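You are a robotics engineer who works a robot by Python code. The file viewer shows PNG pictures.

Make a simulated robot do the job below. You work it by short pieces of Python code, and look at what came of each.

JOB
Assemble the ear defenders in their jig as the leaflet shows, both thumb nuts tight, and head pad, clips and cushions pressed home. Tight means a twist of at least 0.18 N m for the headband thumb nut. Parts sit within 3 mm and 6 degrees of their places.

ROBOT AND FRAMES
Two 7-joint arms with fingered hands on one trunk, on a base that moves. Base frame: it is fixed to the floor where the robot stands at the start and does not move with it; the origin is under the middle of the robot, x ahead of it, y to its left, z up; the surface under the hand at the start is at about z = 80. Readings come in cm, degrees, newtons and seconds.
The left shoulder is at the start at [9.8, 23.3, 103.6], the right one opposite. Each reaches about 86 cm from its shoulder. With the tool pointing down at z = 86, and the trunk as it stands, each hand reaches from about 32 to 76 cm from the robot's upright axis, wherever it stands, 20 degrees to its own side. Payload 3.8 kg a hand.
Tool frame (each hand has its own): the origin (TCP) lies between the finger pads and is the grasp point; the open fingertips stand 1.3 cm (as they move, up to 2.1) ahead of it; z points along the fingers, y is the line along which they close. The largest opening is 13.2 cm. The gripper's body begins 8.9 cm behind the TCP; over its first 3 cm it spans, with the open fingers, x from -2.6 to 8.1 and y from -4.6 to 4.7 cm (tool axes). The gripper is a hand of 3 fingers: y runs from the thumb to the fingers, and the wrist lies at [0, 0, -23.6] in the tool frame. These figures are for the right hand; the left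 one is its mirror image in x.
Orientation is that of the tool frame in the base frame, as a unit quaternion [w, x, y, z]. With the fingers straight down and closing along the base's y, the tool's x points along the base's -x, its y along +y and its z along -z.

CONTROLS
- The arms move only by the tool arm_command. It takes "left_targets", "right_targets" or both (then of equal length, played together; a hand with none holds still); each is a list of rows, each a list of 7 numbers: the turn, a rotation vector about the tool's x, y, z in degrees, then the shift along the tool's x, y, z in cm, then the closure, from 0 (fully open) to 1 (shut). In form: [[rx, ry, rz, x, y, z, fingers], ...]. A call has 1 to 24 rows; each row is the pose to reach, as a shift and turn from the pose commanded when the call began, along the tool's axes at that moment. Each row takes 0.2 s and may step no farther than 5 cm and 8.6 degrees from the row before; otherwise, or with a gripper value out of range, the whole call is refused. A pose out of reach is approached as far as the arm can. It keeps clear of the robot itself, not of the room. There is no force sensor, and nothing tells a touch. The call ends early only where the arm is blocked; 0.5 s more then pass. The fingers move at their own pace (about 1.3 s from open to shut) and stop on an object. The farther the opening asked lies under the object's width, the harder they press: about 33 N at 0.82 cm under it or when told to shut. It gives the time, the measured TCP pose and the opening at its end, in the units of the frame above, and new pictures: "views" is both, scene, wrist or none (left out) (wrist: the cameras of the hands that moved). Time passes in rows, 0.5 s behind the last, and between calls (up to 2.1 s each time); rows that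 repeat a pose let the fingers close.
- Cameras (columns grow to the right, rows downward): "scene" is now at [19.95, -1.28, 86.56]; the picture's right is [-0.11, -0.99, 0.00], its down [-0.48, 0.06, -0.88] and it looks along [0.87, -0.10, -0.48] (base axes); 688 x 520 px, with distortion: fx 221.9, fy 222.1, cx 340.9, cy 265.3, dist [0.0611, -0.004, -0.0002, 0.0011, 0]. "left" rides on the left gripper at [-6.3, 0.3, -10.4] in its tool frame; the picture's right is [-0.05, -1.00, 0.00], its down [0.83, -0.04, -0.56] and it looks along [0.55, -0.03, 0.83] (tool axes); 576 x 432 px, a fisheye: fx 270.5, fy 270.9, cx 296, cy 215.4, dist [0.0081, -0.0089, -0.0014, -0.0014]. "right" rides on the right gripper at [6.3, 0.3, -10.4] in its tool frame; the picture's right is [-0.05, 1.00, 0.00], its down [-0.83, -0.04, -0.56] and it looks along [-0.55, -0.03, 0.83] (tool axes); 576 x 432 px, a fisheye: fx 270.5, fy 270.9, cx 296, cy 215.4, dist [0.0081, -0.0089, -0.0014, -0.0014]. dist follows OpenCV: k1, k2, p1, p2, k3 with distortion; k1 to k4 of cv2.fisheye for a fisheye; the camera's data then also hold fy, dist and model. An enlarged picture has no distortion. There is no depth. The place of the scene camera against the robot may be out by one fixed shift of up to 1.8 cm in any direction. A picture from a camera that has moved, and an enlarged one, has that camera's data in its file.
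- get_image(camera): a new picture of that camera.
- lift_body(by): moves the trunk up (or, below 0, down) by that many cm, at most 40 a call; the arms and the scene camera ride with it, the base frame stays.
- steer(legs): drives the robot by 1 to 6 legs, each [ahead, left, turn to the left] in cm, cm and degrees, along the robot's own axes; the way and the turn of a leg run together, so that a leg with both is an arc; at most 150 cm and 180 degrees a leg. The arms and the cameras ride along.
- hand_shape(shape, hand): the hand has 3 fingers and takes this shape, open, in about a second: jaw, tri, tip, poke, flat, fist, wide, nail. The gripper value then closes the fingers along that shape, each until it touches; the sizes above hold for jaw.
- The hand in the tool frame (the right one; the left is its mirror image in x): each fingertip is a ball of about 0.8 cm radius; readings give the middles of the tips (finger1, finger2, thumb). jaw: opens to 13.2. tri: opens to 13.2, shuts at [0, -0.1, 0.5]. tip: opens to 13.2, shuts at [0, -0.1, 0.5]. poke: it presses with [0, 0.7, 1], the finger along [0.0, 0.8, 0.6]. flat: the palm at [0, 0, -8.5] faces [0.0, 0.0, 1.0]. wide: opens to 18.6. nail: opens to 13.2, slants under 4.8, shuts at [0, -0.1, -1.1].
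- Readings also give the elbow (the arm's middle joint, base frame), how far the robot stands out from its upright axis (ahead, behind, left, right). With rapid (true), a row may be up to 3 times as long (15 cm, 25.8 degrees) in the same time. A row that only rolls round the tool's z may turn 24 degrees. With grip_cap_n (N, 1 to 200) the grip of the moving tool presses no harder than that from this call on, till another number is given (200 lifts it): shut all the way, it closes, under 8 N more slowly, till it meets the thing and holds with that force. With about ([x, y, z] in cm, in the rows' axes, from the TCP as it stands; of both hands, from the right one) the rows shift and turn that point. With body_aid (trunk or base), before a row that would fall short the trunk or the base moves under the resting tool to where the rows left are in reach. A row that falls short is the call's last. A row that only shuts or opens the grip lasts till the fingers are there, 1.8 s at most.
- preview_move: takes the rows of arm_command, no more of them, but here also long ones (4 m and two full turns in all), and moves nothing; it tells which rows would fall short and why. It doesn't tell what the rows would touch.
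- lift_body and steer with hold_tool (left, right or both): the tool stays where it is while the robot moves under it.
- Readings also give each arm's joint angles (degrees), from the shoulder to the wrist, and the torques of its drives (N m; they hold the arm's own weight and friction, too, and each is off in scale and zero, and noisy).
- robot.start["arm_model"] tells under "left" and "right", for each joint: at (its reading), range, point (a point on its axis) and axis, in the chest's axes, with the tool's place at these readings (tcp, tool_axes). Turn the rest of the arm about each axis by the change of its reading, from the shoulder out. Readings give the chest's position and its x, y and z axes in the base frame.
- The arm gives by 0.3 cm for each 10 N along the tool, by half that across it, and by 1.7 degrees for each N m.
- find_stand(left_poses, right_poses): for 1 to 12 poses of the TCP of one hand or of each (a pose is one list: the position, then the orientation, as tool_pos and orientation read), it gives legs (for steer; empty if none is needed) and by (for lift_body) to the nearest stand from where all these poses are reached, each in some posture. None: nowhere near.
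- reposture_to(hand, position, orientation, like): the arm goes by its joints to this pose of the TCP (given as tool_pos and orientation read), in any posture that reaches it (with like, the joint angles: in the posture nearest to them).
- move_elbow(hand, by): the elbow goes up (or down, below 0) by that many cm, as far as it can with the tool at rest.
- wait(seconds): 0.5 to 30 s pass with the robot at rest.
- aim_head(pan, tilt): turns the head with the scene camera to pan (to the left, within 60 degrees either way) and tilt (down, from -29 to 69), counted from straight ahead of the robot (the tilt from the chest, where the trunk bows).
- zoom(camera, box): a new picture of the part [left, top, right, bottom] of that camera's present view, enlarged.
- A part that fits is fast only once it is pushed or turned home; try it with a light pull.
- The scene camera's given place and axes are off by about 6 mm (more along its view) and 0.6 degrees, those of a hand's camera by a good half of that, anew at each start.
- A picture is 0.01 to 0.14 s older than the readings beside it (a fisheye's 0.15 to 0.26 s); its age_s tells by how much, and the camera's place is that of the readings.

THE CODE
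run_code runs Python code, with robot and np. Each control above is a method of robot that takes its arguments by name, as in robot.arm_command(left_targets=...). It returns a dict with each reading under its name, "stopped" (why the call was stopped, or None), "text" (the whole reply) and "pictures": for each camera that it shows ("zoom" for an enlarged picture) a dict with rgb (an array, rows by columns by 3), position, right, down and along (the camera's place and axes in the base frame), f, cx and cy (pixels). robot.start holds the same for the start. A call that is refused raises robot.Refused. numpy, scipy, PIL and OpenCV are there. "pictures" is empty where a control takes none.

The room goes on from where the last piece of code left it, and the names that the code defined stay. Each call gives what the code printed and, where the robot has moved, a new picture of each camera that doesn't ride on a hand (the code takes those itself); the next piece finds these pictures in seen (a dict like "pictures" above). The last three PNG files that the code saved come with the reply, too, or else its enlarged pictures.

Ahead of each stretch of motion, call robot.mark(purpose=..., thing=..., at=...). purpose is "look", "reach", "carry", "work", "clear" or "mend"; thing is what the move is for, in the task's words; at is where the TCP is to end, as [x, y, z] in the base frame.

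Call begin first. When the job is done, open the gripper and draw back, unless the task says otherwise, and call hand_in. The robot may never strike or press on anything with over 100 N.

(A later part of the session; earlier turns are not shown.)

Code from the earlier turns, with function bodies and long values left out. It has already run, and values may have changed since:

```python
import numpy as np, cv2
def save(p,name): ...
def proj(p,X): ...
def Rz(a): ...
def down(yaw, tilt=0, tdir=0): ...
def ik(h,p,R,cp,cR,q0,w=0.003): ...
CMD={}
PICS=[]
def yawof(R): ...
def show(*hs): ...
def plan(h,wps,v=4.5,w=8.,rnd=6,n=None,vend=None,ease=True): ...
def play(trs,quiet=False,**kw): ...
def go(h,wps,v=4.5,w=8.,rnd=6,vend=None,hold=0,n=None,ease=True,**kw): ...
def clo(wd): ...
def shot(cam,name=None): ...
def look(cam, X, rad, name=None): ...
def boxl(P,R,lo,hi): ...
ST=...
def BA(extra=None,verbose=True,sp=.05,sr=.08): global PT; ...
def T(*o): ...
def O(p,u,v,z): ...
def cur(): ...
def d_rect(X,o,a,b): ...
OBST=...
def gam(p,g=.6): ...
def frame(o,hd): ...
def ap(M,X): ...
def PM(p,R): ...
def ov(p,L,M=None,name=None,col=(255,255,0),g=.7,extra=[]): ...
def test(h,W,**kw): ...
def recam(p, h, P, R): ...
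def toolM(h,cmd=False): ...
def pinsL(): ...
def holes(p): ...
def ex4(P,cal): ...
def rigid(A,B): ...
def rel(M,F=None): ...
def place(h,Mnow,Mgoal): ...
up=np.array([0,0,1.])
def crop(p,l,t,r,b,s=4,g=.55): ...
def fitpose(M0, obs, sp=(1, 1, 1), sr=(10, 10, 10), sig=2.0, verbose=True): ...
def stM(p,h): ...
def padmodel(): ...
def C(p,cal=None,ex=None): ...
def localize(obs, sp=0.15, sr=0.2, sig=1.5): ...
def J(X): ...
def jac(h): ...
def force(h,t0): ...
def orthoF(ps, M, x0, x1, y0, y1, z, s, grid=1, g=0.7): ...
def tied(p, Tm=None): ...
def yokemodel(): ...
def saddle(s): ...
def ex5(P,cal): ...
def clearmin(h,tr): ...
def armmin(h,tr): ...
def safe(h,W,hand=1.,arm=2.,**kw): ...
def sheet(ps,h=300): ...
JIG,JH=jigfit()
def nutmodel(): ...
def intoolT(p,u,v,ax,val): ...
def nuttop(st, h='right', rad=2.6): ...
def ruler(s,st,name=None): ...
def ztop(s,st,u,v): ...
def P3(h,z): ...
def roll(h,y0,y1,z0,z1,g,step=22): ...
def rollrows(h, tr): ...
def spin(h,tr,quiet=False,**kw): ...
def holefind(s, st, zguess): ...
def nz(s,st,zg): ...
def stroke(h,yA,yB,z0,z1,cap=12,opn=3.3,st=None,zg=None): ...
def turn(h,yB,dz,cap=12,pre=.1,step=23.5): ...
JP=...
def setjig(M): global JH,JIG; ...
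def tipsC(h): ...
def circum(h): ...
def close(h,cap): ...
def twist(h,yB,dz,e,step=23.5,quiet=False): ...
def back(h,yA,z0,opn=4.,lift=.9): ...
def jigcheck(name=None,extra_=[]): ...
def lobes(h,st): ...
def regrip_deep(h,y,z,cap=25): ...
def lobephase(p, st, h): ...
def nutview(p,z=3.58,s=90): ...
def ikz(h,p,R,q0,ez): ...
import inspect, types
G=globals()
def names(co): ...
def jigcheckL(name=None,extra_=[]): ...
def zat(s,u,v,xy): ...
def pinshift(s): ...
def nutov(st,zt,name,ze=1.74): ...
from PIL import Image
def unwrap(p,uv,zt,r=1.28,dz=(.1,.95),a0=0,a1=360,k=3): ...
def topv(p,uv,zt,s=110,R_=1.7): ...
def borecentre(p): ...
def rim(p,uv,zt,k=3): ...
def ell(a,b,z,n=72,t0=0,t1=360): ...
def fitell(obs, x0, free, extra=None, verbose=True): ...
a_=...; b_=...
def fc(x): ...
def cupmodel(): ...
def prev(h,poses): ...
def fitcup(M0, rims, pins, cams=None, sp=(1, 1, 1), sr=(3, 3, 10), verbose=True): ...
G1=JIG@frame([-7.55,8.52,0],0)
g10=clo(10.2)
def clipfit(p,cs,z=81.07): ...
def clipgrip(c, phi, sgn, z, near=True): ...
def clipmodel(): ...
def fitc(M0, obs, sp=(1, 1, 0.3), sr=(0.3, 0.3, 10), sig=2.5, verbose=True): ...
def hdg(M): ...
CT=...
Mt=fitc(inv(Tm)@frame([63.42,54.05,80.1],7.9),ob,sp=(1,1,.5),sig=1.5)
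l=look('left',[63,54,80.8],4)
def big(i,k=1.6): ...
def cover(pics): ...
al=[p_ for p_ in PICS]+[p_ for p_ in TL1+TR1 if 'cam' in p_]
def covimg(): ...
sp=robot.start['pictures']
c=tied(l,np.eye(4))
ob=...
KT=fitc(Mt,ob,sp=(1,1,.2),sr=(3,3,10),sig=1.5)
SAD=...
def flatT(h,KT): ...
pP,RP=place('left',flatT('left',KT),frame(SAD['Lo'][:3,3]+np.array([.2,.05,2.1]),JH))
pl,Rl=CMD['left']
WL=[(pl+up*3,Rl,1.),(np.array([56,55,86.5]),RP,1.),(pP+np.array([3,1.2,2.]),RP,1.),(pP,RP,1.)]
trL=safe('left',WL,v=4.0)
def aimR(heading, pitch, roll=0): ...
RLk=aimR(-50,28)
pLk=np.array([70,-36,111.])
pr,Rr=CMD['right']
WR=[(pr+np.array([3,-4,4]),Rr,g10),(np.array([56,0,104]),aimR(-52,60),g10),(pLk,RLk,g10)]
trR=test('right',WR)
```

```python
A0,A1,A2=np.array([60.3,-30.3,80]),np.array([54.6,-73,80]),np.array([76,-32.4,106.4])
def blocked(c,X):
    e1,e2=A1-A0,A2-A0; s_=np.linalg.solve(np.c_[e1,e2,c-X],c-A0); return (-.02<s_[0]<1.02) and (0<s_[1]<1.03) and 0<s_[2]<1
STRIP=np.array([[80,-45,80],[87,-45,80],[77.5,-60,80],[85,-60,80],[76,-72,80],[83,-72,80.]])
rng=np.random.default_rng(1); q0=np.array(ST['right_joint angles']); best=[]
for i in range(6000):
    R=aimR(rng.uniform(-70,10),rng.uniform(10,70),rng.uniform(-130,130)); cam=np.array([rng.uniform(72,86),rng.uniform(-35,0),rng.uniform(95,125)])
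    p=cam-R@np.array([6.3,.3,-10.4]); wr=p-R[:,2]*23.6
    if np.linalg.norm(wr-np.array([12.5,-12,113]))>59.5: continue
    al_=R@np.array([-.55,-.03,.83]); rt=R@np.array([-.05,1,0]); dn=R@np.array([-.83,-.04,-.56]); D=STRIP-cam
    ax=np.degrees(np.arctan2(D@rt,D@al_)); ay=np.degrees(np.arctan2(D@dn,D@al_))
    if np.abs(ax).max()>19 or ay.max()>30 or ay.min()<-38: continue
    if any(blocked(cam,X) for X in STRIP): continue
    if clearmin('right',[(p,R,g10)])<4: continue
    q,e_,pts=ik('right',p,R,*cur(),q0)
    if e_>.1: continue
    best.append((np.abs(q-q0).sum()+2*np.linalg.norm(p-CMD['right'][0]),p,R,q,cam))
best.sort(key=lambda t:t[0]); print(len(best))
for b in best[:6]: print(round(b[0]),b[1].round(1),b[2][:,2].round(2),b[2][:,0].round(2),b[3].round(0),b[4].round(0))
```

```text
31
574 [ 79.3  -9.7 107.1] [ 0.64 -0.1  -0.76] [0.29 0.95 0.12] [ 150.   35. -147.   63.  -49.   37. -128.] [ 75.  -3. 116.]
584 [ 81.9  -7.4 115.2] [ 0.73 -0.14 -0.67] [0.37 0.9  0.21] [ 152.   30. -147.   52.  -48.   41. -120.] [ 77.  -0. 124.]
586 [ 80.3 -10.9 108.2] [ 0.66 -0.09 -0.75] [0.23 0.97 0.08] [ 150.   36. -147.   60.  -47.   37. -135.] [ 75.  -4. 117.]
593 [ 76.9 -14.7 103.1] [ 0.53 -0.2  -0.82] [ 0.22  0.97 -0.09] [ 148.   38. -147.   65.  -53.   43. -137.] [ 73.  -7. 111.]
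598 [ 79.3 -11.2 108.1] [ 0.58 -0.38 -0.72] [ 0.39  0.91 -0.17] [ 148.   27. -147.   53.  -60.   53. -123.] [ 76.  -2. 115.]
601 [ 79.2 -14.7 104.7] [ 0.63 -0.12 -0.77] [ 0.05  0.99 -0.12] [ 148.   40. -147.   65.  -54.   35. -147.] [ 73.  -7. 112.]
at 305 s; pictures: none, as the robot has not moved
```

```python
for i in range(0,40):
    p_=PICS[i]
    if p_['f']>300: print(i,p_['cam'],p_['st']['t'],round(p_['f']),end=' | ')
print([ (i,round(PICS[i]['f'])) for i in range(199,208)])
print([k for k,v in G.items() if isinstance(v,dict) and 'rgb' in v])
print([(k,len(v)) for k,v in G.items() if isinstance(v,list) and len(v) and isinstance(v[0],dict) and 'rgb' in v[0]])
def leafimg(p,s=24):
    u=np.arange(0,43.1,1/s)/43.1; v=np.arange(30.8,0,-1/s)/30.8
    P=A0+u[None,:,None]*(A1-A0)+v[:,None,None]*(A2-A0); q=proj(C(p),P.reshape(-1,3)).reshape(len(v),len(u),2).astype('float32')
    return cv2.remap(np.asarray(p['rgb']).astype('uint8'),q[...,0],q[...,1],cv2.INTER_CUBIC)
```

```text
1 left 6 308 | 3 right 6 919 | 5 scene 6 470 | 6 left 6 726 | 7 right 6 608 | 8 scene 6 855 | 11 scene 9.7 484 | 13 left 9.7 508 | 15 right 9.7 639 | 18 left 9.7 707 | 19 right 9.7 1096 | 22 right 13.2 1042 | 26 right 13.2 647 | 28 right 14.7 725 | 30 right 14.7 512 | 33 right 16.7 727 | 35 right 18.2 727 | 37 right 21.3 732 | 38 right 21.3 446 | [(199, 222), (200, 222), (201, 1561), (202, 793), (203, 896), (204, 943), (205, 596), (206, 2257), (207, 1918)]
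['c', 'r', 'a', 'S1', 'L1', 'S2', 'Lst', 'Ba', 'Bb', 'z', 'Pa', 'Pb', 'L0z', 'JL1', 'JR1', 'JS2', 'S3', 'JS3', 'JL3', 'JR3', 'S3c', 'PADb', 'PADa', 'Wr', 'PADc', 'PADe', 'PADd', 'PADf', 'PADg', 'PADh', 'JR4', 'S4', 'BS4', 'JS4', 'BL4', 'JL4', 'CL4', 'YS4', 'Bf_L', 'Bn_L', 'Bf_S', 'Bn_S', 'BL5', 'BL6', 'BL6b', 's', 'BL6c', 'BL7', 'BS7', 'BL8', 'BS8', 'r1', 'r2', 's1', 's2', 'BL9', 'BS9', 'Y2R', 'Y2S', 'PADi', 'PADq', 'q2', 'PS1', 'PR1', 'PS2', 'PR2', 'PR3', 'PS3', 'PR4', 'PS4', 'PR5', 'PS5', 'JS5', 'YL1', 'BH1', 'BH2', 'sa', 'Rm', 'Yt', 'YL2', 'YS2', 'f0', 'YL3', 'YS3', 'YS4b', 'YL4', 'YL5', 'YL6', 'YS6', 'YL7', 'YL8', 'YL9', 'Ya', 'Yb', 'Ys', 'p3', 'YLdone', 'YSdone', 's3', 's4', 'q1', 'q3', 's5', 'q4', 'S6', 'CS6', 'NS6', 'DS6', 'WS6', 'CUS6', 'FS6', 'CuS6', 'S0', 'N2R', 'sb_', 'sc', 'N2g', 'Na', 'Ns', 'a0', 's0', 'sB', 'aB', 'JSm', 'JLm', 'sb2', 'sb3', 'Nr', 'Nsa', 'c1', 'sA_', 'z1', 'z2', 'zs', 'N1L', 'N1S', 'jp', 'l', 'zl', 'zl2', 'za', 'zb', 'zc', 'p_', 'lA', 'lB', 'sA', 'rB', 'rA', 'cA', 'cB', 'cBs', 'cAr', 'c2', 'z3', 'k1', 'k3', 'l0', 'lK', 'zr', 'zk', 'lf']
[('TR1', 12), ('TL1', 8), ('PICS', 489), ('allp', 233), ('it', 489), ('PL', 3), ('full', 205), ('al', 509)]
at 305 s; pictures: none, as the robot has not moved
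```

```python
cand=[p_ for p_ in al if p_['cam']=='scene' and p_['f']>300]
def score(p_):
    X=A0+.5*(A1-A0)+.5*(A2-A0); u,v=proj(C(p_),X); return p_['f'] if 0<u<688 and 0<v<520 else 0
cand.sort(key=lambda p_:-score(p_)); print([(p_['st']['t'],round(score(p_))) for p_ in cand[:5]])
for k_ in ('S1','S2','Lst','Ba','Bb','Pa','Pb'): print(k_,G[k_].get('cam'),round(G[k_]['f']),np.round(G[k_]['position']))
save(G['Lst'],'a.png'); save(G['Ba'],'b.png'); save(G['Pa'],'c.png')
```

```text
[(87.5, 943), (6, 0), (6, 0), (9.7, 0), (24.7, 0)]
S1 scene 222 [ 20.  -7. 107.]
S2 scene 222 [ 20.   6. 105.]
Lst left 520 [ 49.  25. 132.]
Ba None 218 [ 31.  -4. 129.]
Bb None 718 [ 49.  25. 132.]
Pa scene 2355 [ 20.   6. 105.]
Pb right 2149 [ 31.  -4. 129.]
at 305 s; pictures: a.png, b.png, c.png
```

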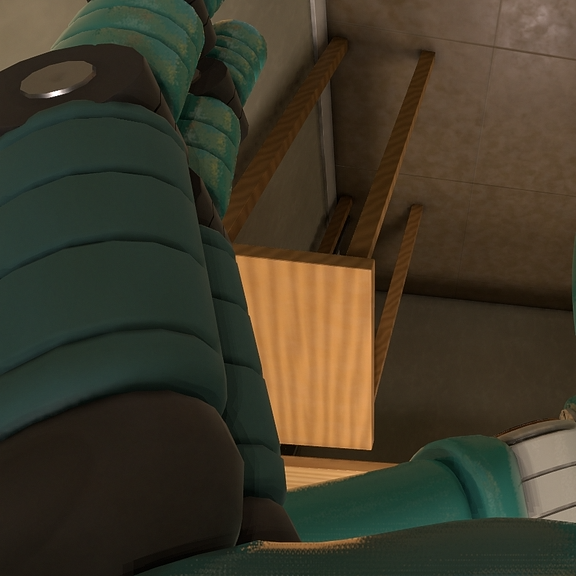

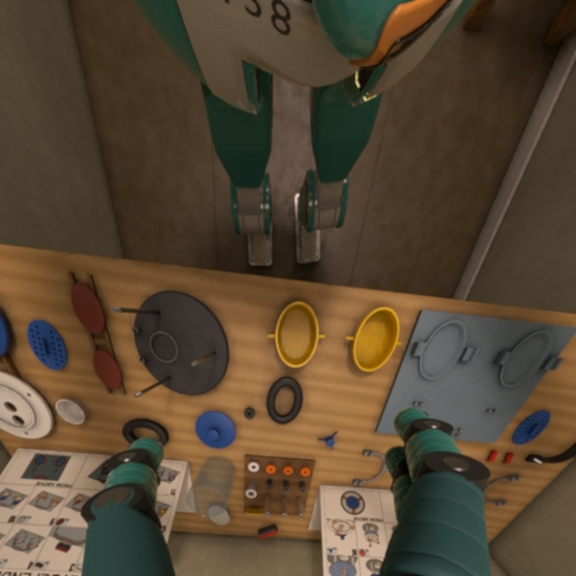

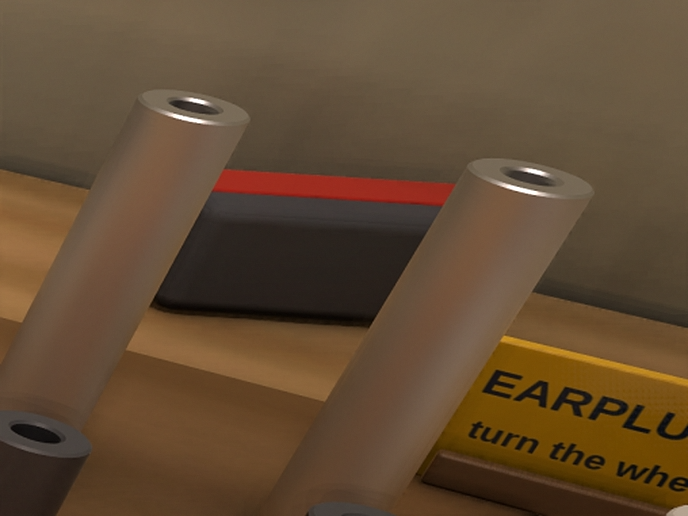

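```python
rng=np.random.default_rng(2); q0=np.array([110,40,-70,40,90,-60,70.]); best=[]
for i in range(14000):
    R=aimR(rng.uniform(-70,0),rng.uniform(15,65),rng.uniform(-150,-50)); cam=np.array([rng.uniform(74,86),rng.uniform(-30,0),rng.uniform(95,122)])
    p=cam-R@np.array([6.3,.3,-10.4]); wr=p-R[:,2]*23.6
    if np.linalg.norm(wr-np.array([12.5,-12,113]))>59.5: continue
    al_=R@np.array([-.55,-.03,.83]); rt=R@np.array([-.05,1,0]); dn=R@np.array([-.83,-.04,-.56]); D=STRIP-cam
    ax=np.degrees(np.arctan2(D@rt,D@al_)); ay=np.degrees(np.arctan2(D@dn,D@al_))
    if np.abs(ax).max()>19 or ay.max()>28 or ay.min()<-36: continue
    if any(blocked(cam,X) for X in STRIP): continue
    cm=clearmin('right',[(p,R,g10)])
    if cm<4: continue
    q,e_,pts=ik('right',p,R,*cur(),q0)
    if e_>.1: continue
    best.append((-cam[0]*3+cam[1]*.5+abs(q[6])*.05,p,R,q,cam,cm))
best.sort(key=lambda t:t[0]); print(len(best))
for b in best[:6]: print(round(b[0]),b[1].round(1),b[2][:,2].round(2),b[2][:,0].round(2),b[3].round(0),b[4].round(0),round(b[5],1))
```

```text
832
-255 [ 82.2 -30.2 101.8] [ 0.44 -0.71 -0.55] [0.89 0.41 0.19] [116.  32. -97.  25.  57. -71.  93.] [ 83. -20. 109.] 4.6
-251 [ 82.  -32.4 110. ] [ 0.6  -0.33 -0.73] [0.77 0.5  0.4 ] [121.  50. -81.  34.  74. -66.  74.] [ 81. -26. 120.] 4.1
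-251 [ 80.1 -26.3  96.4] [ 0.36 -0.69 -0.63] [0.92 0.36 0.12] [114.  29. -97.  26.  60. -76.  95.] [ 82. -17. 104.] 4.3
-250 [ 82.2 -32.4 104.6] [ 0.57 -0.69 -0.45] [0.82 0.42 0.38] [115.  46. -91.  48.  43. -71. 111.] [ 81. -23. 112.] 5.2
-250 [ 80.3 -28.8 101.3] [ 0.41 -0.7  -0.58] [0.89 0.44 0.09] [117.  37. -96.  37.  57. -77.  93.] [ 82. -19. 108.] 4.0
-250 [ 83.5 -21.8 107.1] [ 0.56 -0.63 -0.53] [0.83 0.43 0.36] [122.  33. -94.  35.  55. -74. 104.] [ 83. -13. 115.] 5.5
at 305 s; pictures: none, as the robot has not moved
```

```python
def ortho_(z,x):
    z=np.array(z,float); z/=np.linalg.norm(z); x=np.array(x,float); x-=z*(x@z); x/=np.linalg.norm(x); return np.c_[x,np.cross(z,x),z]
RLk=ortho_([.47,-.68,-.56],[.88,.42,.2]); pLk=np.array([80.5,-25,103.])
pr,Rr=CMD['right']
WR=[(pr+np.array([3,-4,3.5]),down(110),g10),(np.array([50,8,97]),down(40),g10),(np.array([64,-6,102]),down(-45,0,0),g10),(pLk,RLk,g10)]
trR=test('right',WR,w=8.4); print(len(trR),armmin('right',trR),clearmin('right',trR))
q=np.array(ST['right_joint angles'])
for p_,R_,_ in trR[::3]: q,e_,pts=ik('right',p_,R_,*cur(),q); print(p_.round(1),q.round(0),pts[3].round(0))
prev('right',trR[1::2])
```

```text
36 rows; clear {'Rleaf': (4.4, 35, [-2.1, 6.7, 0.5])}
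arm {} ikerr 0.00 q end [109.  37. -67.  45.  31. -87.  95.] q6/7 range [-107. -109.] [-87.  95.] elb [ 42. -19. 113.]
36 (np.float64(10.90130699127916), np.float64(0.0007811876638741683)) 4.363027975347163
[38.2 27.5 90.6] [ 112.    5.  -67.   88.   86.  -98. -109.] [ 41.  -2. 110.]
[42.2 21.4 93.6] [ 111.   16.  -63.   94.   89. -101.  -89.] [ 42.  -8. 112.]
[45.7 15.3 95.2] [ 109.   26.  -61.   97.   90. -103.  -71.] [ 42. -14. 112.]
[49.4  9.5 96.7] [ 108.   34.  -59.   97.   92. -104.  -55.] [ 42. -18. 113.]
[53.2  4.8 98.2] [ 108.   40.  -58.   92.   92. -105.  -40.] [ 41. -21. 114.]
[57.3  0.7 99.6] [ 109.   43.  -58.   83.   91. -106.  -26.] [ 41. -23. 115.]
[ 61.3  -3.4 101. ] [ 111.   44.  -58.   72.   90. -107.  -12.] [ 40. -23. 116.]
[ 65.1  -7.4 101.9] [ 112.   46.  -59.   67.   86. -104.    3.] [ 40. -24. 117.]
[ 68.5 -11.1 102.3] [109.  51. -58.  74.  76. -97.  23.] [ 39. -27. 116.]
[ 71.8 -14.9 102.5] [107.  53. -59.  77.  64. -92.  45.] [ 38. -28. 115.]
[ 75.1 -18.8 102.7] [106.  51. -61.  74.  49. -90.  66.] [ 39. -27. 114.]
[ 78.4 -22.6 102.9] [107.  44. -64.  61.  37. -90.  85.] [ 40. -24. 113.]
right hand would fall short: row 12, 13, 14, 15, 16, 17, 18 (row 12: joint 7 at its end (1 is at the shoulder); short by 1.8 cm and 178.0 degrees; another posture of the arm reaches the last pose; with body_aid the robot looks for a place from which the rows are in reach)
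right fingertips at the last pose, as now bent (base frame): [[82.4, -28.4, 107.6], [80.3, -29.4, 107.1], [80.1, -21.8, 98.0]]
at 305 s; pictures: scene
```

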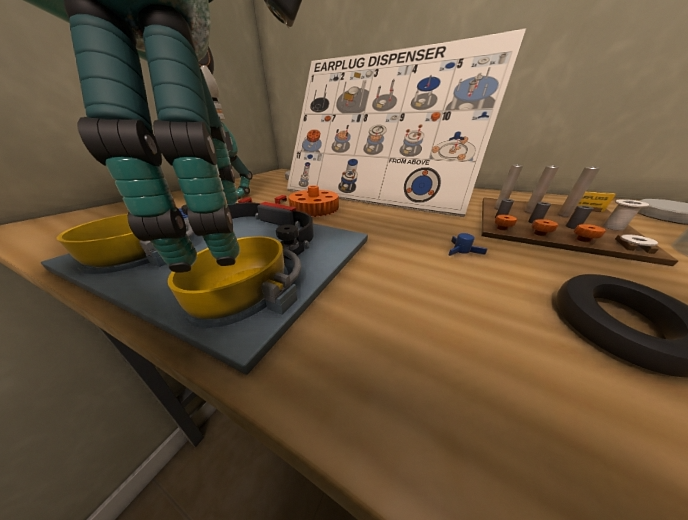

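```python
prev('right',trR[:19])
trL=plan('left',WL,n=15); 
robot.mark(purpose='carry',thing='clip',at=(SAD['Lo'][:3,3]).tolist())
play({'left':trL+[trL[-1]]*4,'right':trR[:19]},quiet=True)
robot.mark(purpose='look',thing='clip',at=pLk.tolist())
play({'right':trR[19:]+[trR[-1]]*2})
show('left'); print(ST['left_fingertips'])
r=shot('right'); save(gam(r,.7),'r.png'); rz=look('right',[81,-55,80],16); save(gam(rz,.7),'rz.png')
l=look('left',SAD['Lo'][:3,3]+up*1.5,4.5); save(gam(l,.7),'l.png')
```

```text
every row is in reach
right fingertips at the last pose, as now bent (base frame): [[63.1, 2.3, 100.5], [65.2, 1.1, 100.5], [58.4, -8.6, 100.6]]
right [ 80.52 -25.1  103.01] yaw -160.1 z [ 0.471 -0.682 -0.559] w 10.05 | off [ 0.02 -0.1   0.01] [-0.11 -0.07 -0.02]
   q [112.0, 38.2, -74.6, 45.5, 37.5, -85.2, 97.9] tq [25.53, 2.82, 5.54, 0.44, -0.93, 0.06, 0.15] elb [41.88, -19.61, 114.75]
   t 313.0 base [4.88, 12.04, -4.7] chest [7.6, 11.62, 111.16] out [82.3, 28.0, 61.7, 36.0] stopped None
left [39.93 51.27 84.58] yaw 67.8 z [ 0.002  0.001 -1.   ] w 1.31 | off [ 0.04 -0.09  0.01] [ 0.06 -0.1   0.23]
   q [78.2, 119.0, -77.4, 131.9, -84.9, 61.1, 15.9] tq [3.47, 7.45, 6.02, -1.0, -0.07, -0.02, -0.19] elb [17.46, 65.03, 122.31]
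   t 313.0 base [4.88, 12.04, -4.7] chest [7.6, 11.62, 111.16] out [82.3, 28.0, 61.7, 36.0] stopped None
[[-1.23, 0.3, -1.32], [1.23, 1.98, -1.02], [0.01, -1.97, -1.2]]
at 313 s; pictures: scene, r.png, rz.png, l.png
```

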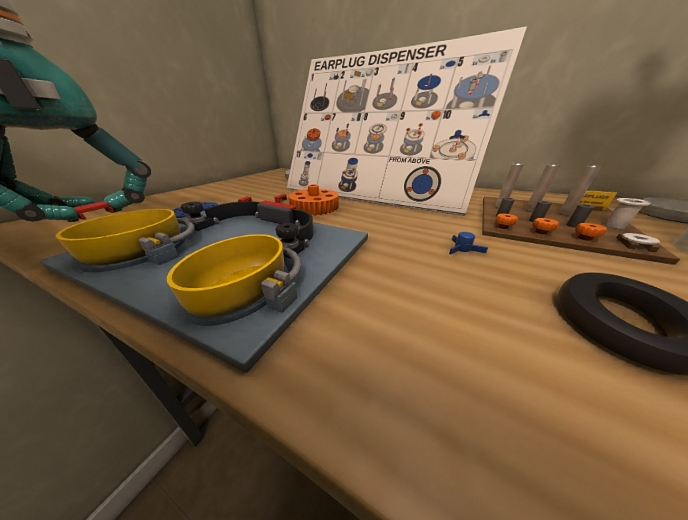

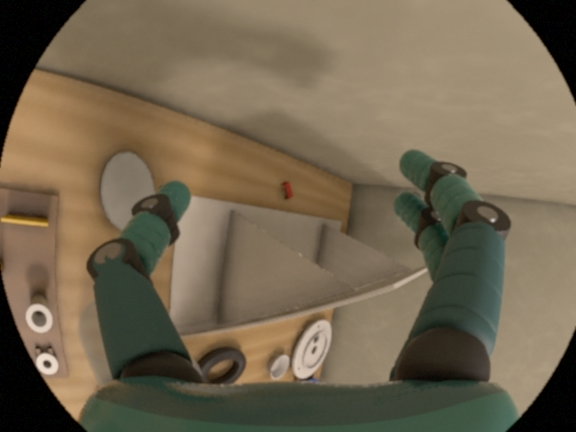

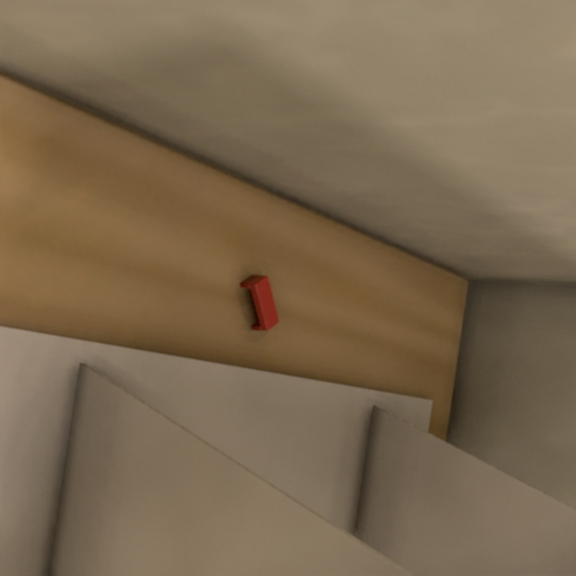

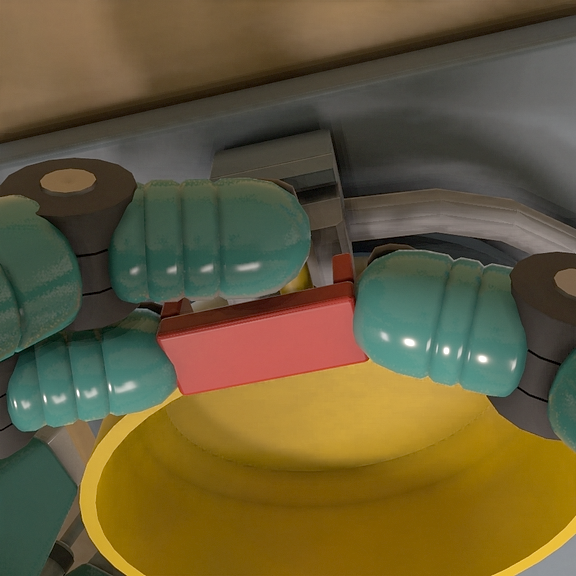

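```python
RK4=r; RZ4=rz; lH=l
print('clip4',O(rz,264,302,81.05))
k4=look('right',O(rz,262,302,80.6),3.); save(gam(k4,.7),'k4.png'); K4z=k4
print('base plate',O(rz,432,401,80.3),O(rz,0,327,80.3),O(r,190,197,80.3),O(r,171,290,80.3),'strut feet',O(rz,81,364,80.3),O(rz,375,407,80.3))
print('wall foot',O(rz,0,73,80),O(rz,467,281,80),O(r,36,68,80),'right edge',O(rz,447,443,80))
F1z=look('right',[79.5,-24.5,81],6.5); save(gam(F1z,.7),'f1.png')
ov(r,[np.array([A0,A1,A1+A2-A0,A2,A0])],None,'r.png')
```

```text
clip4 [ 80.56 -51.84  81.05]
base plate [ 73.56 -73.69  80.3 ] [ 79.07 -35.89  80.3 ] [ 79.32 -33.17  80.3 ] [ 67.59 -30.09  80.3 ] strut feet [ 77.43 -40.06  80.3 ] [ 73.68 -65.42  80.3 ]
wall foot [ 89.14 -35.84  80.  ] [ 82.95 -78.75  80.  ] [ 92.61 -12.05  80.  ] right edge [ 69.87 -77.36  80.  ]
at 313 s; pictures: k4.png, f1.png, r.png
```

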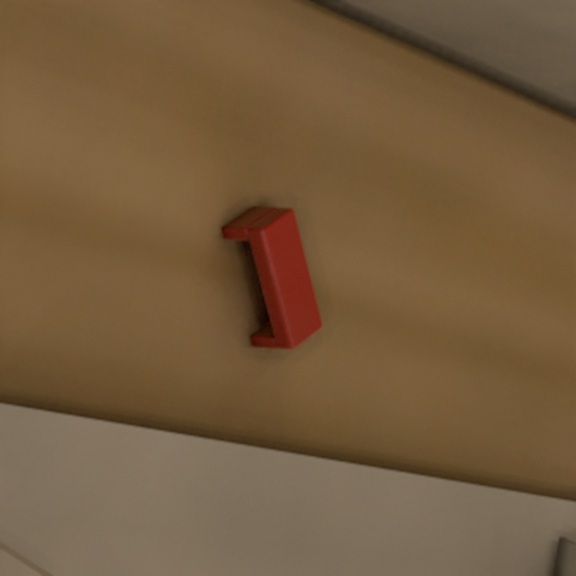

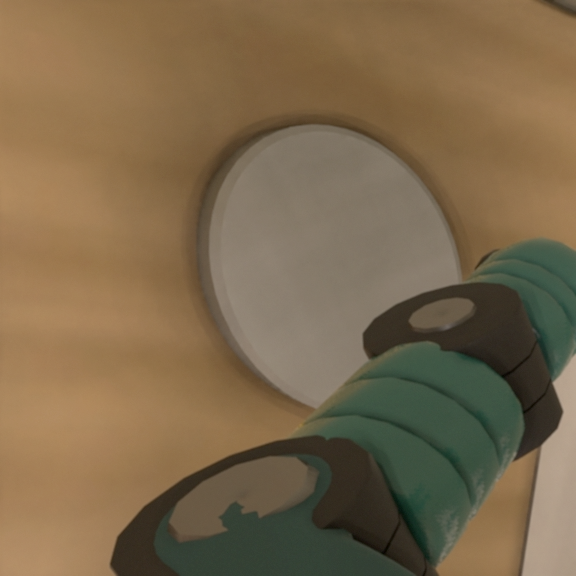

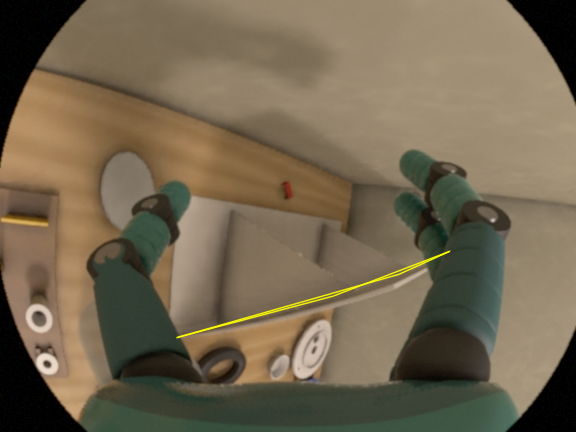

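```python
lf=shot('left'); ov(lf,[],None,'lf.png',extra=[(l_,(255,0,0)) for l_ in pinsL()])
s=look('scene',SAD['Lo'][:3,3]+up*2.2,3.); save(gam(s,.7),'s.png')
YL=JIG@frame([.25,8.52,1.25],0)
z=look('left',SAD['Lo'][:3,3]+up*1.,2.6); ov(z,yokemodel(),YL,'z.png',col=(255,0,0))
```

```text
at 313 s; pictures: lf.png, s.png, z.png
```

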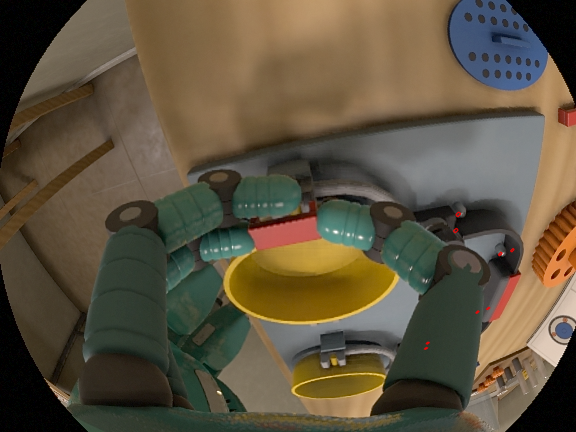

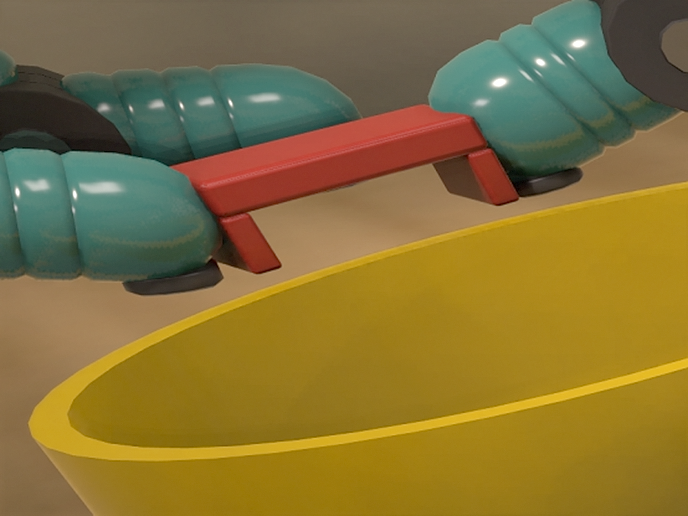

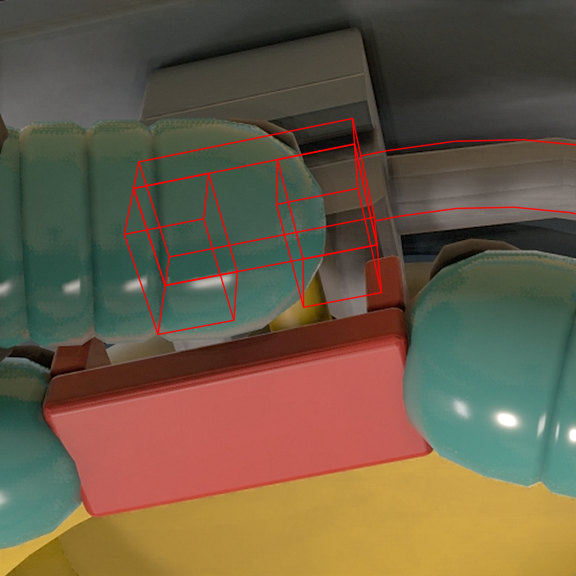

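```python
def marks(cam,names,rad=1.3,k=.6):
    zs_=[look(cam,PT[n_] if isinstance(n_,str) else n_,rad) for n_ in names]
    ims=[]
    for z_,n_ in zip(zs_,names):
        X=PT[n_] if isinstance(n_,str) else np.array(n_); im=ov(z_,[],None,None,g=.6,extra=[(X,(255,0,0))]); ims.append(cv2.resize(im,None,fx=k,fy=k,interpolation=cv2.INTER_AREA))
    Image.fromarray(np.hstack(ims)).save('m.png'); return zs_
JP['cNL']=np.array([-13.6,15.05,-.03]); setjig(JIG)
mz=marks('left',['cFL','pLo','cNL'],k=.5)
```

```text
at 313 s; pictures: m.png
```

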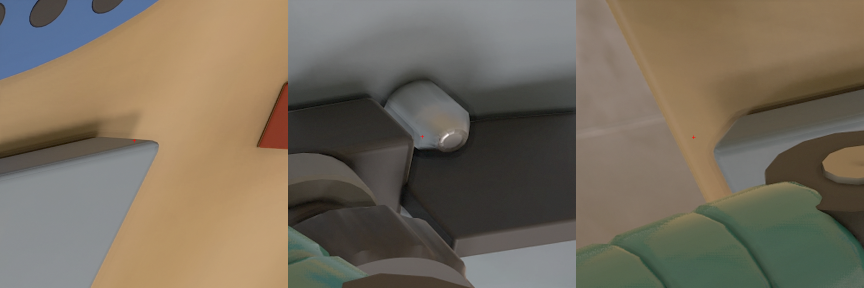

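```python
localize([(mz[0],'cFL',(318,284)),(mz[1],'pLo',(2*(451-288),280)),(mz[2],'cNL',(2*(712-576),296))],sp=.3,sr=.4,sig=4)
XA,XB=-8.95,-6.63
CL=1.43
CT={'nl':[-CL,.6,1.06],'nr':[-CL,-.6,1.06],'fr':[CL,-.6,1.06],'fl':[CL,.6,1.06],'nlb':[-CL,.6,0],'flb':[CL,.6,0],'nrb':[-CL,-.6,0],'frb':[CL,-.6,0]}
def clipmodel(): return boxl(np.zeros(3),np.eye(3),[-CL,-.6,.7],[CL,.6,1.1])+boxl(np.zeros(3),np.eye(3),[-CL,-.6,0],[-CL+.24,.6,.7])+boxl(np.zeros(3),np.eye(3),[CL-.24,-.6,0],[CL,.6,.7])
cz,cs=C(z),C(s)
ob=[(cz,CT[k],uv) for k,uv in dict(nl=(44,411),nr=(91,519),fr=(434,452),fl=(406,340),nlb=(58,346),flb=(399,257)).items()]+[(cs,CT[k],uv) for k,uv in dict(nr=(203,186),fr=(475,117),fl=(421,104),nrb=(255,274),frb=(520,201)).items()]
MC=fitc(SAD['Lo']@PM(up*2,np.eye(3)),ob,sp=(1,1,1),sr=(8,8,10),sig=2.5)
ov(z,yokemodel(),YL,'z.png',col=(255,0,0),extra=[(ap(MC,l_),(0,255,255)) for l_ in clipmodel()])
ov(s,cupmodel(),G1@PM(up*.1,np.eye(3)),'s.png',col=(255,0,0),extra=[(ap(MC,l_),(0,255,255)) for l_ in clipmodel()])
```

```text
loc ('left', 313.0) [-0.31  0.17 -0.19 -0.13 -0.16 -0.19] res [4.1 4.8 2.2]
fit [-0.35 -0.01 -0.19  1.18 -0.54  2.53] +- [0.01 0.02 0.01 0.88 0.35 0.33] res [ 4.5  9.7  5.6  4.  12.1  3.1  7.   5.3  4.3  5.1  6.6] -> [39.26 50.7  84.75] hd -4.1
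at 313 s; pictures: z.png, s.png
```

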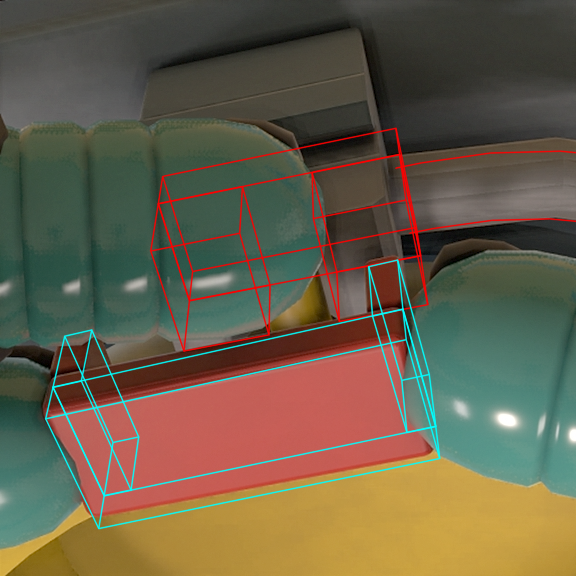

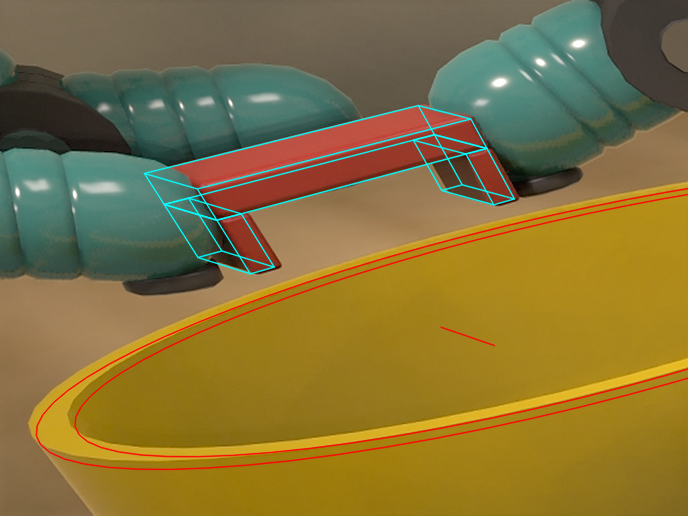

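```python
h='left'; Mf=frame(MC[:3,3],hdg(MC)); goal=frame(SAD['Lo'][:3,3]+Rz(JH)@np.array([-.13,.04,0])+up*.9,JH)
p1,R1=place(h,Mf,goal); print(p1-CMD[h][0]); t0=ST['left_joint torques']
go(h,[(p1,R1,1.)],v=.6,hold=2); force(h,t0)
z=look('left',SAD['Lo'][:3,3]+up*1.,2.6); save(gam(z,.6),'z.png')
s=look('scene',SAD['Lo'][:3,3]+up*1.8,3.); save(gam(s,.7),'s.png')
```

```text
[ 0.25141302 -0.00838175 -0.91369117]
left [40.03 51.21 83.78] yaw 65.3 z [ 0.002  0.001 -1.   ] w 1.27 | off [-0.12 -0.14  0.12] [ 0.06 -0.1   0.18]
   q [77.3, 117.7, -77.9, 131.2, -86.2, 60.2, 14.0] tq [2.98, 7.35, 6.41, -0.86, -0.13, -0.04, -0.14] elb [18.01, 65.01, 121.92]
   t 314.0 base [4.88, 12.04, -4.7] chest [7.59, 11.6, 111.16] out [82.3, 28.0, 61.8, 36.0] stopped None
   push on the world ~ [0. 0. 0.] N; dtq [-0.49 -0.1   0.39  0.14 -0.06 -0.02  0.05]
at 314 s; pictures: scene, z.png, s.png
```

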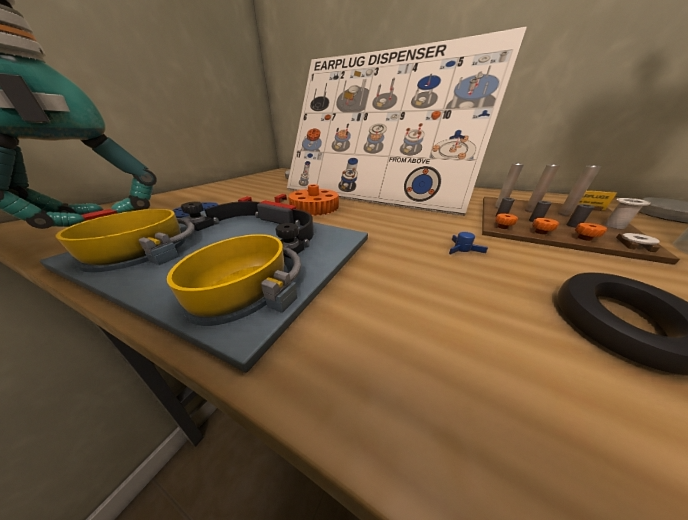

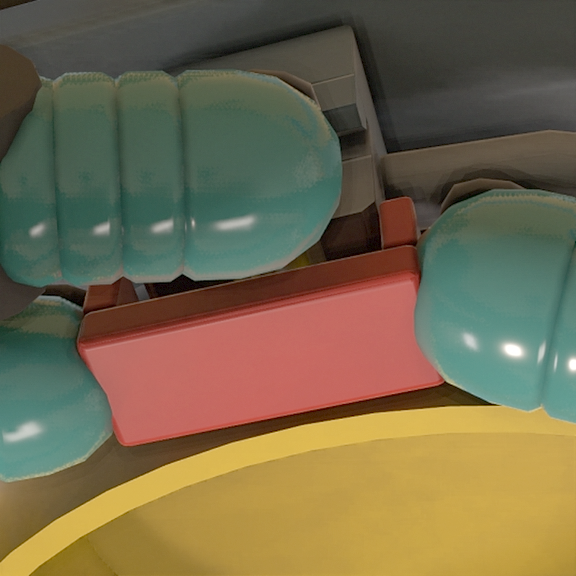

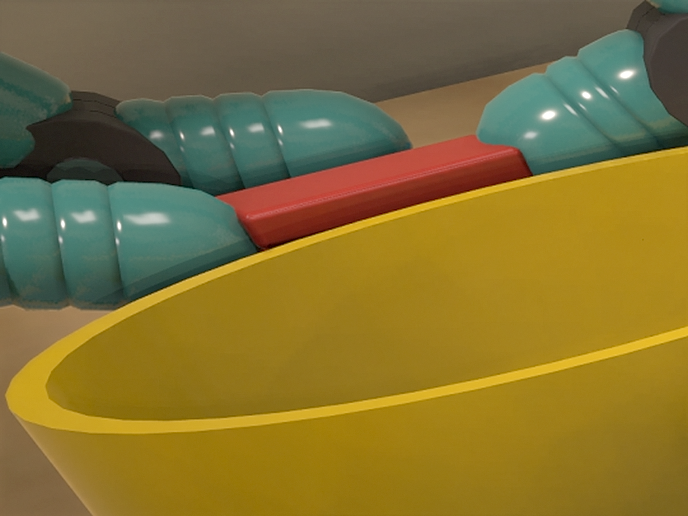

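```python
h='left'; p0,R=CMD[h]; d=Rz(JH)@np.array([.03,-.14,0]); t0=ST['left_joint torques']
go(h,[(p0+d-up*.1,R,1.),(p0+d-up*.7,R,1.)],v=.25,rnd=.1,hold=2); force(h,t0); print(ST['left_fingertips'])
z=look('left',SAD['Lo'][:3,3]+up*1.,2.6); save(gam(z,.6),'z.png')
s=look('scene',SAD['Lo'][:3,3]+up*1.8,3.); save(gam(s,.7),'s.png')
```

```text
left [40.06 51.09 83.05] yaw 65.3 z [ 0.  0. -1.] w 1.27 | off [-0.1  -0.12  0.09] [0.   0.   0.18]
   q [76.6, 116.9, -78.3, 131.1, -87.2, 59.4, 14.7] tq [3.4, 7.92, 5.7, -0.8, -0.06, 0.03, -0.15] elb [18.45, 65.18, 121.55]
   t 315.5 base [4.88, 12.04, -4.7] chest [7.59, 11.6, 111.16] out [82.3, 28.0, 61.9, 36.0] stopped None
   push on the world ~ [-0.  0. -1.] N; dtq [ 0.42  0.57 -0.71  0.06  0.07  0.07 -0.01]
[[-1.23, 0.3, -1.32], [1.23, 1.98, -1.02], [-0.02, -1.92, -1.04]]
at 316 s; pictures: scene, z.png, s.png
```

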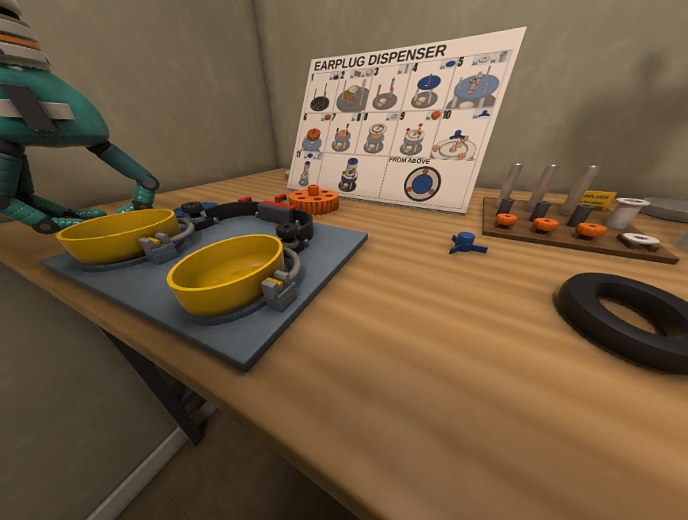

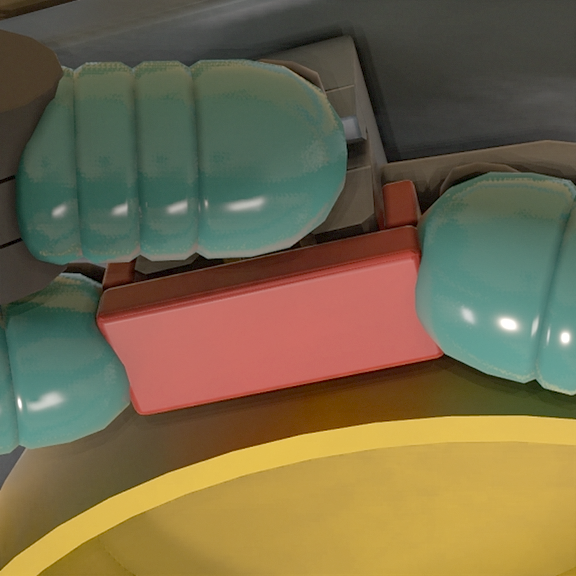

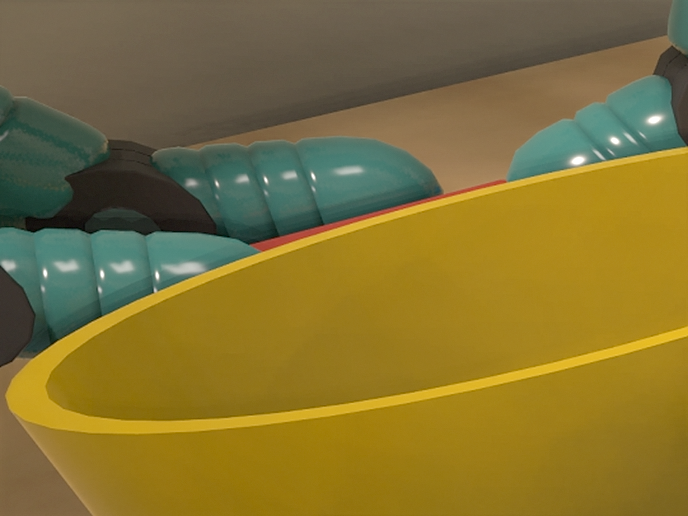

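```python
h='left'; p0,R=CMD[h]; g38=clo(3.7); KC=ap(toolM(h,True),[.6,.03,0])   # the clip's middle, in the commanded frame
robot.mark(purpose='work',thing='clip',at=(KC+up*.3).tolist())
play({h:[(p0+up*.05,R,g38),(p0+up*.8,R,g38),(p0+up*1.6,R,g38),(p0+up*1.6,R,g38)]},quiet=True)
z=look('left',SAD['Lo'][:3,3]+up*1.,2.6); save(gam(z,.6),'z.png'); zPre=z
out=Rz(JH)@np.array([0,.25,0]); p1=p0+up*1.6+out
play({h:[(p1,R,clo(.15))]*2}); print(ST['left_fingertips'])
z=look('left',SAD['Lo'][:3,3]+up*1.,2.6); save(gam(z,.6),'z2.png')
s=look('scene',SAD['Lo'][:3,3]+up*1.8,3.); save(gam(s,.7),'s.png')
```

```text
left [40.13 51.41 84.65] yaw 65.3 z [ 0.  0. -1.] w 2.25 | off [-0.06 -0.04  0.09] [0.   0.   0.18]
   q [77.6, 118.8, -76.8, 131.3, -84.5, 61.2, 12.8] tq [3.43, 7.29, 6.3, -0.93, -0.17, 0.01, -0.12] elb [17.66, 65.29, 122.54]
   t 318.4 base [4.88, 12.04, -4.7] chest [7.59, 11.6, 111.16] out [82.3, 28.0, 61.7, 36.0] stopped None
[[-1.26, 1.7, -1.08], [1.11, 1.65, -1.13], [-0.01, -2.19, -1.18]]
at 319 s; pictures: scene, z.png, z2.png, s.png
```

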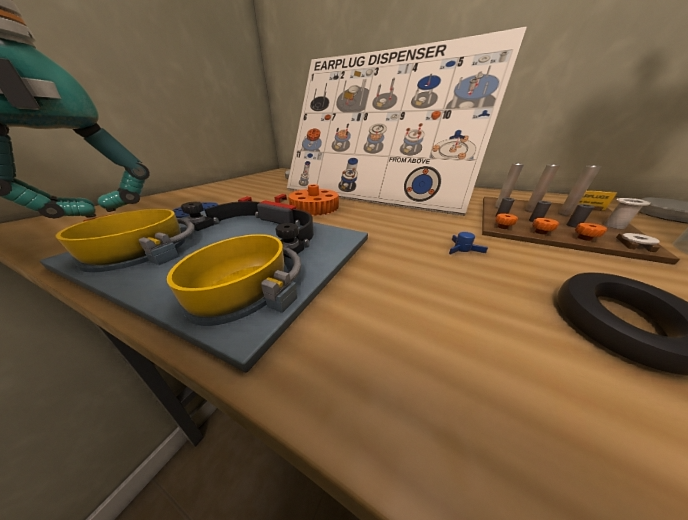

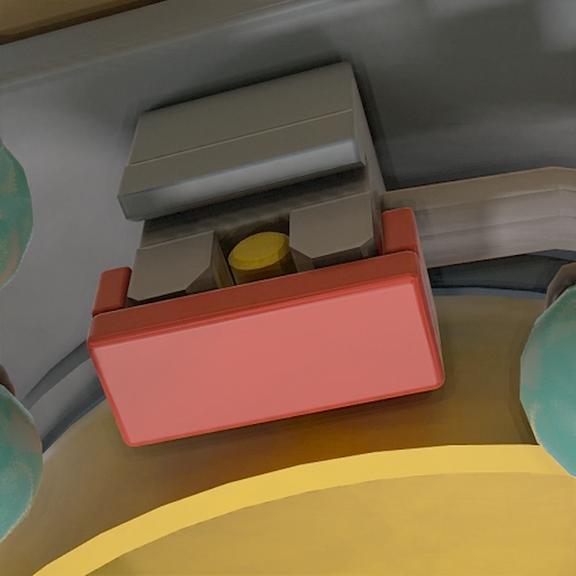

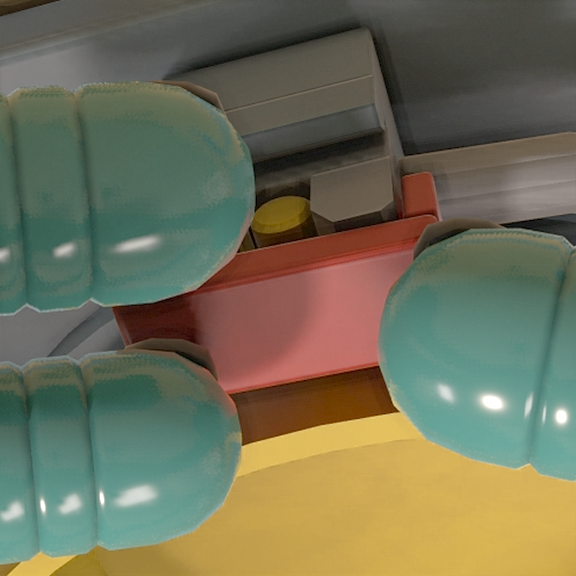

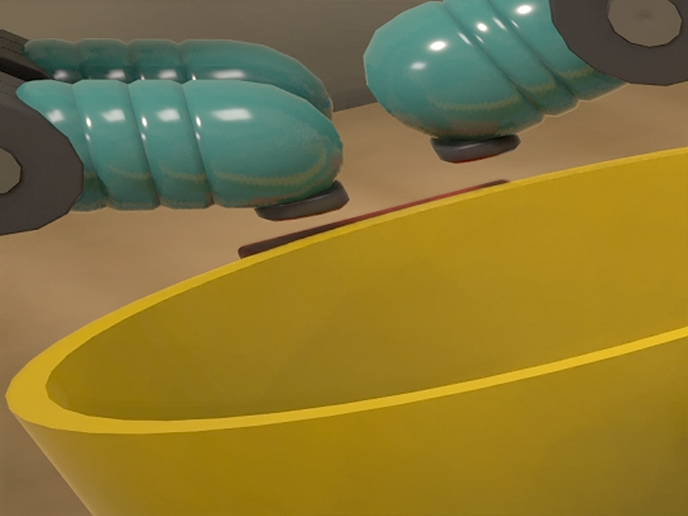

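```python
h='left'; p1,R=CMD[h]; gp=clo(.15); t0=ST['left_joint torques']; sPre=s
play({h:[(p1,R,gp),(p1-up*.2,R,gp),(p1-up*.5,R,gp),(p1-up*.8,R,gp),(p1-up*1.1,R,gp),(p1-up*1.4,R,gp),(p1-up*1.4,R,gp)]},grip_cap_n=15); force(h,t0); print(ST['left_fingertips'])
z=look('left',SAD['Lo'][:3,3]+up*1.,2.6); save(gam(z,.6),'z2.png')
s=look('scene',SAD['Lo'][:3,3]+up*1.8,3.); save(gam(s,.7),'s.png')
```

```text
left [39.97 51.51 83.84] yaw 65.1 z [ 0.006  0.002 -1.   ] w 0.01 | off [-0.22  0.06  0.68] [ 0.09 -0.35  0.02]
   q [76.5, 117.9, -77.3, 131.0, -85.9, 59.8, 13.4] tq [0.03, 4.39, 2.51, 0.71, 0.15, -0.46, -0.12] elb [17.94, 65.18, 122.12]
   t 320.8 base [4.88, 12.04, -4.7] chest [7.51, 11.58, 111.05] out [82.2, 28.0, 61.7, 36.0] stopped None
   push on the world ~ [  1.  -2. -17.] N; dtq [-3.4  -2.9  -3.79  1.64  0.32 -0.47  0.  ]
[[-1.16, 0.08, -1.42], [1.18, 0.19, -1.39], [-0.04, -0.4, -1.51]]
at 321 s; pictures: scene, z2.png, s.png
```

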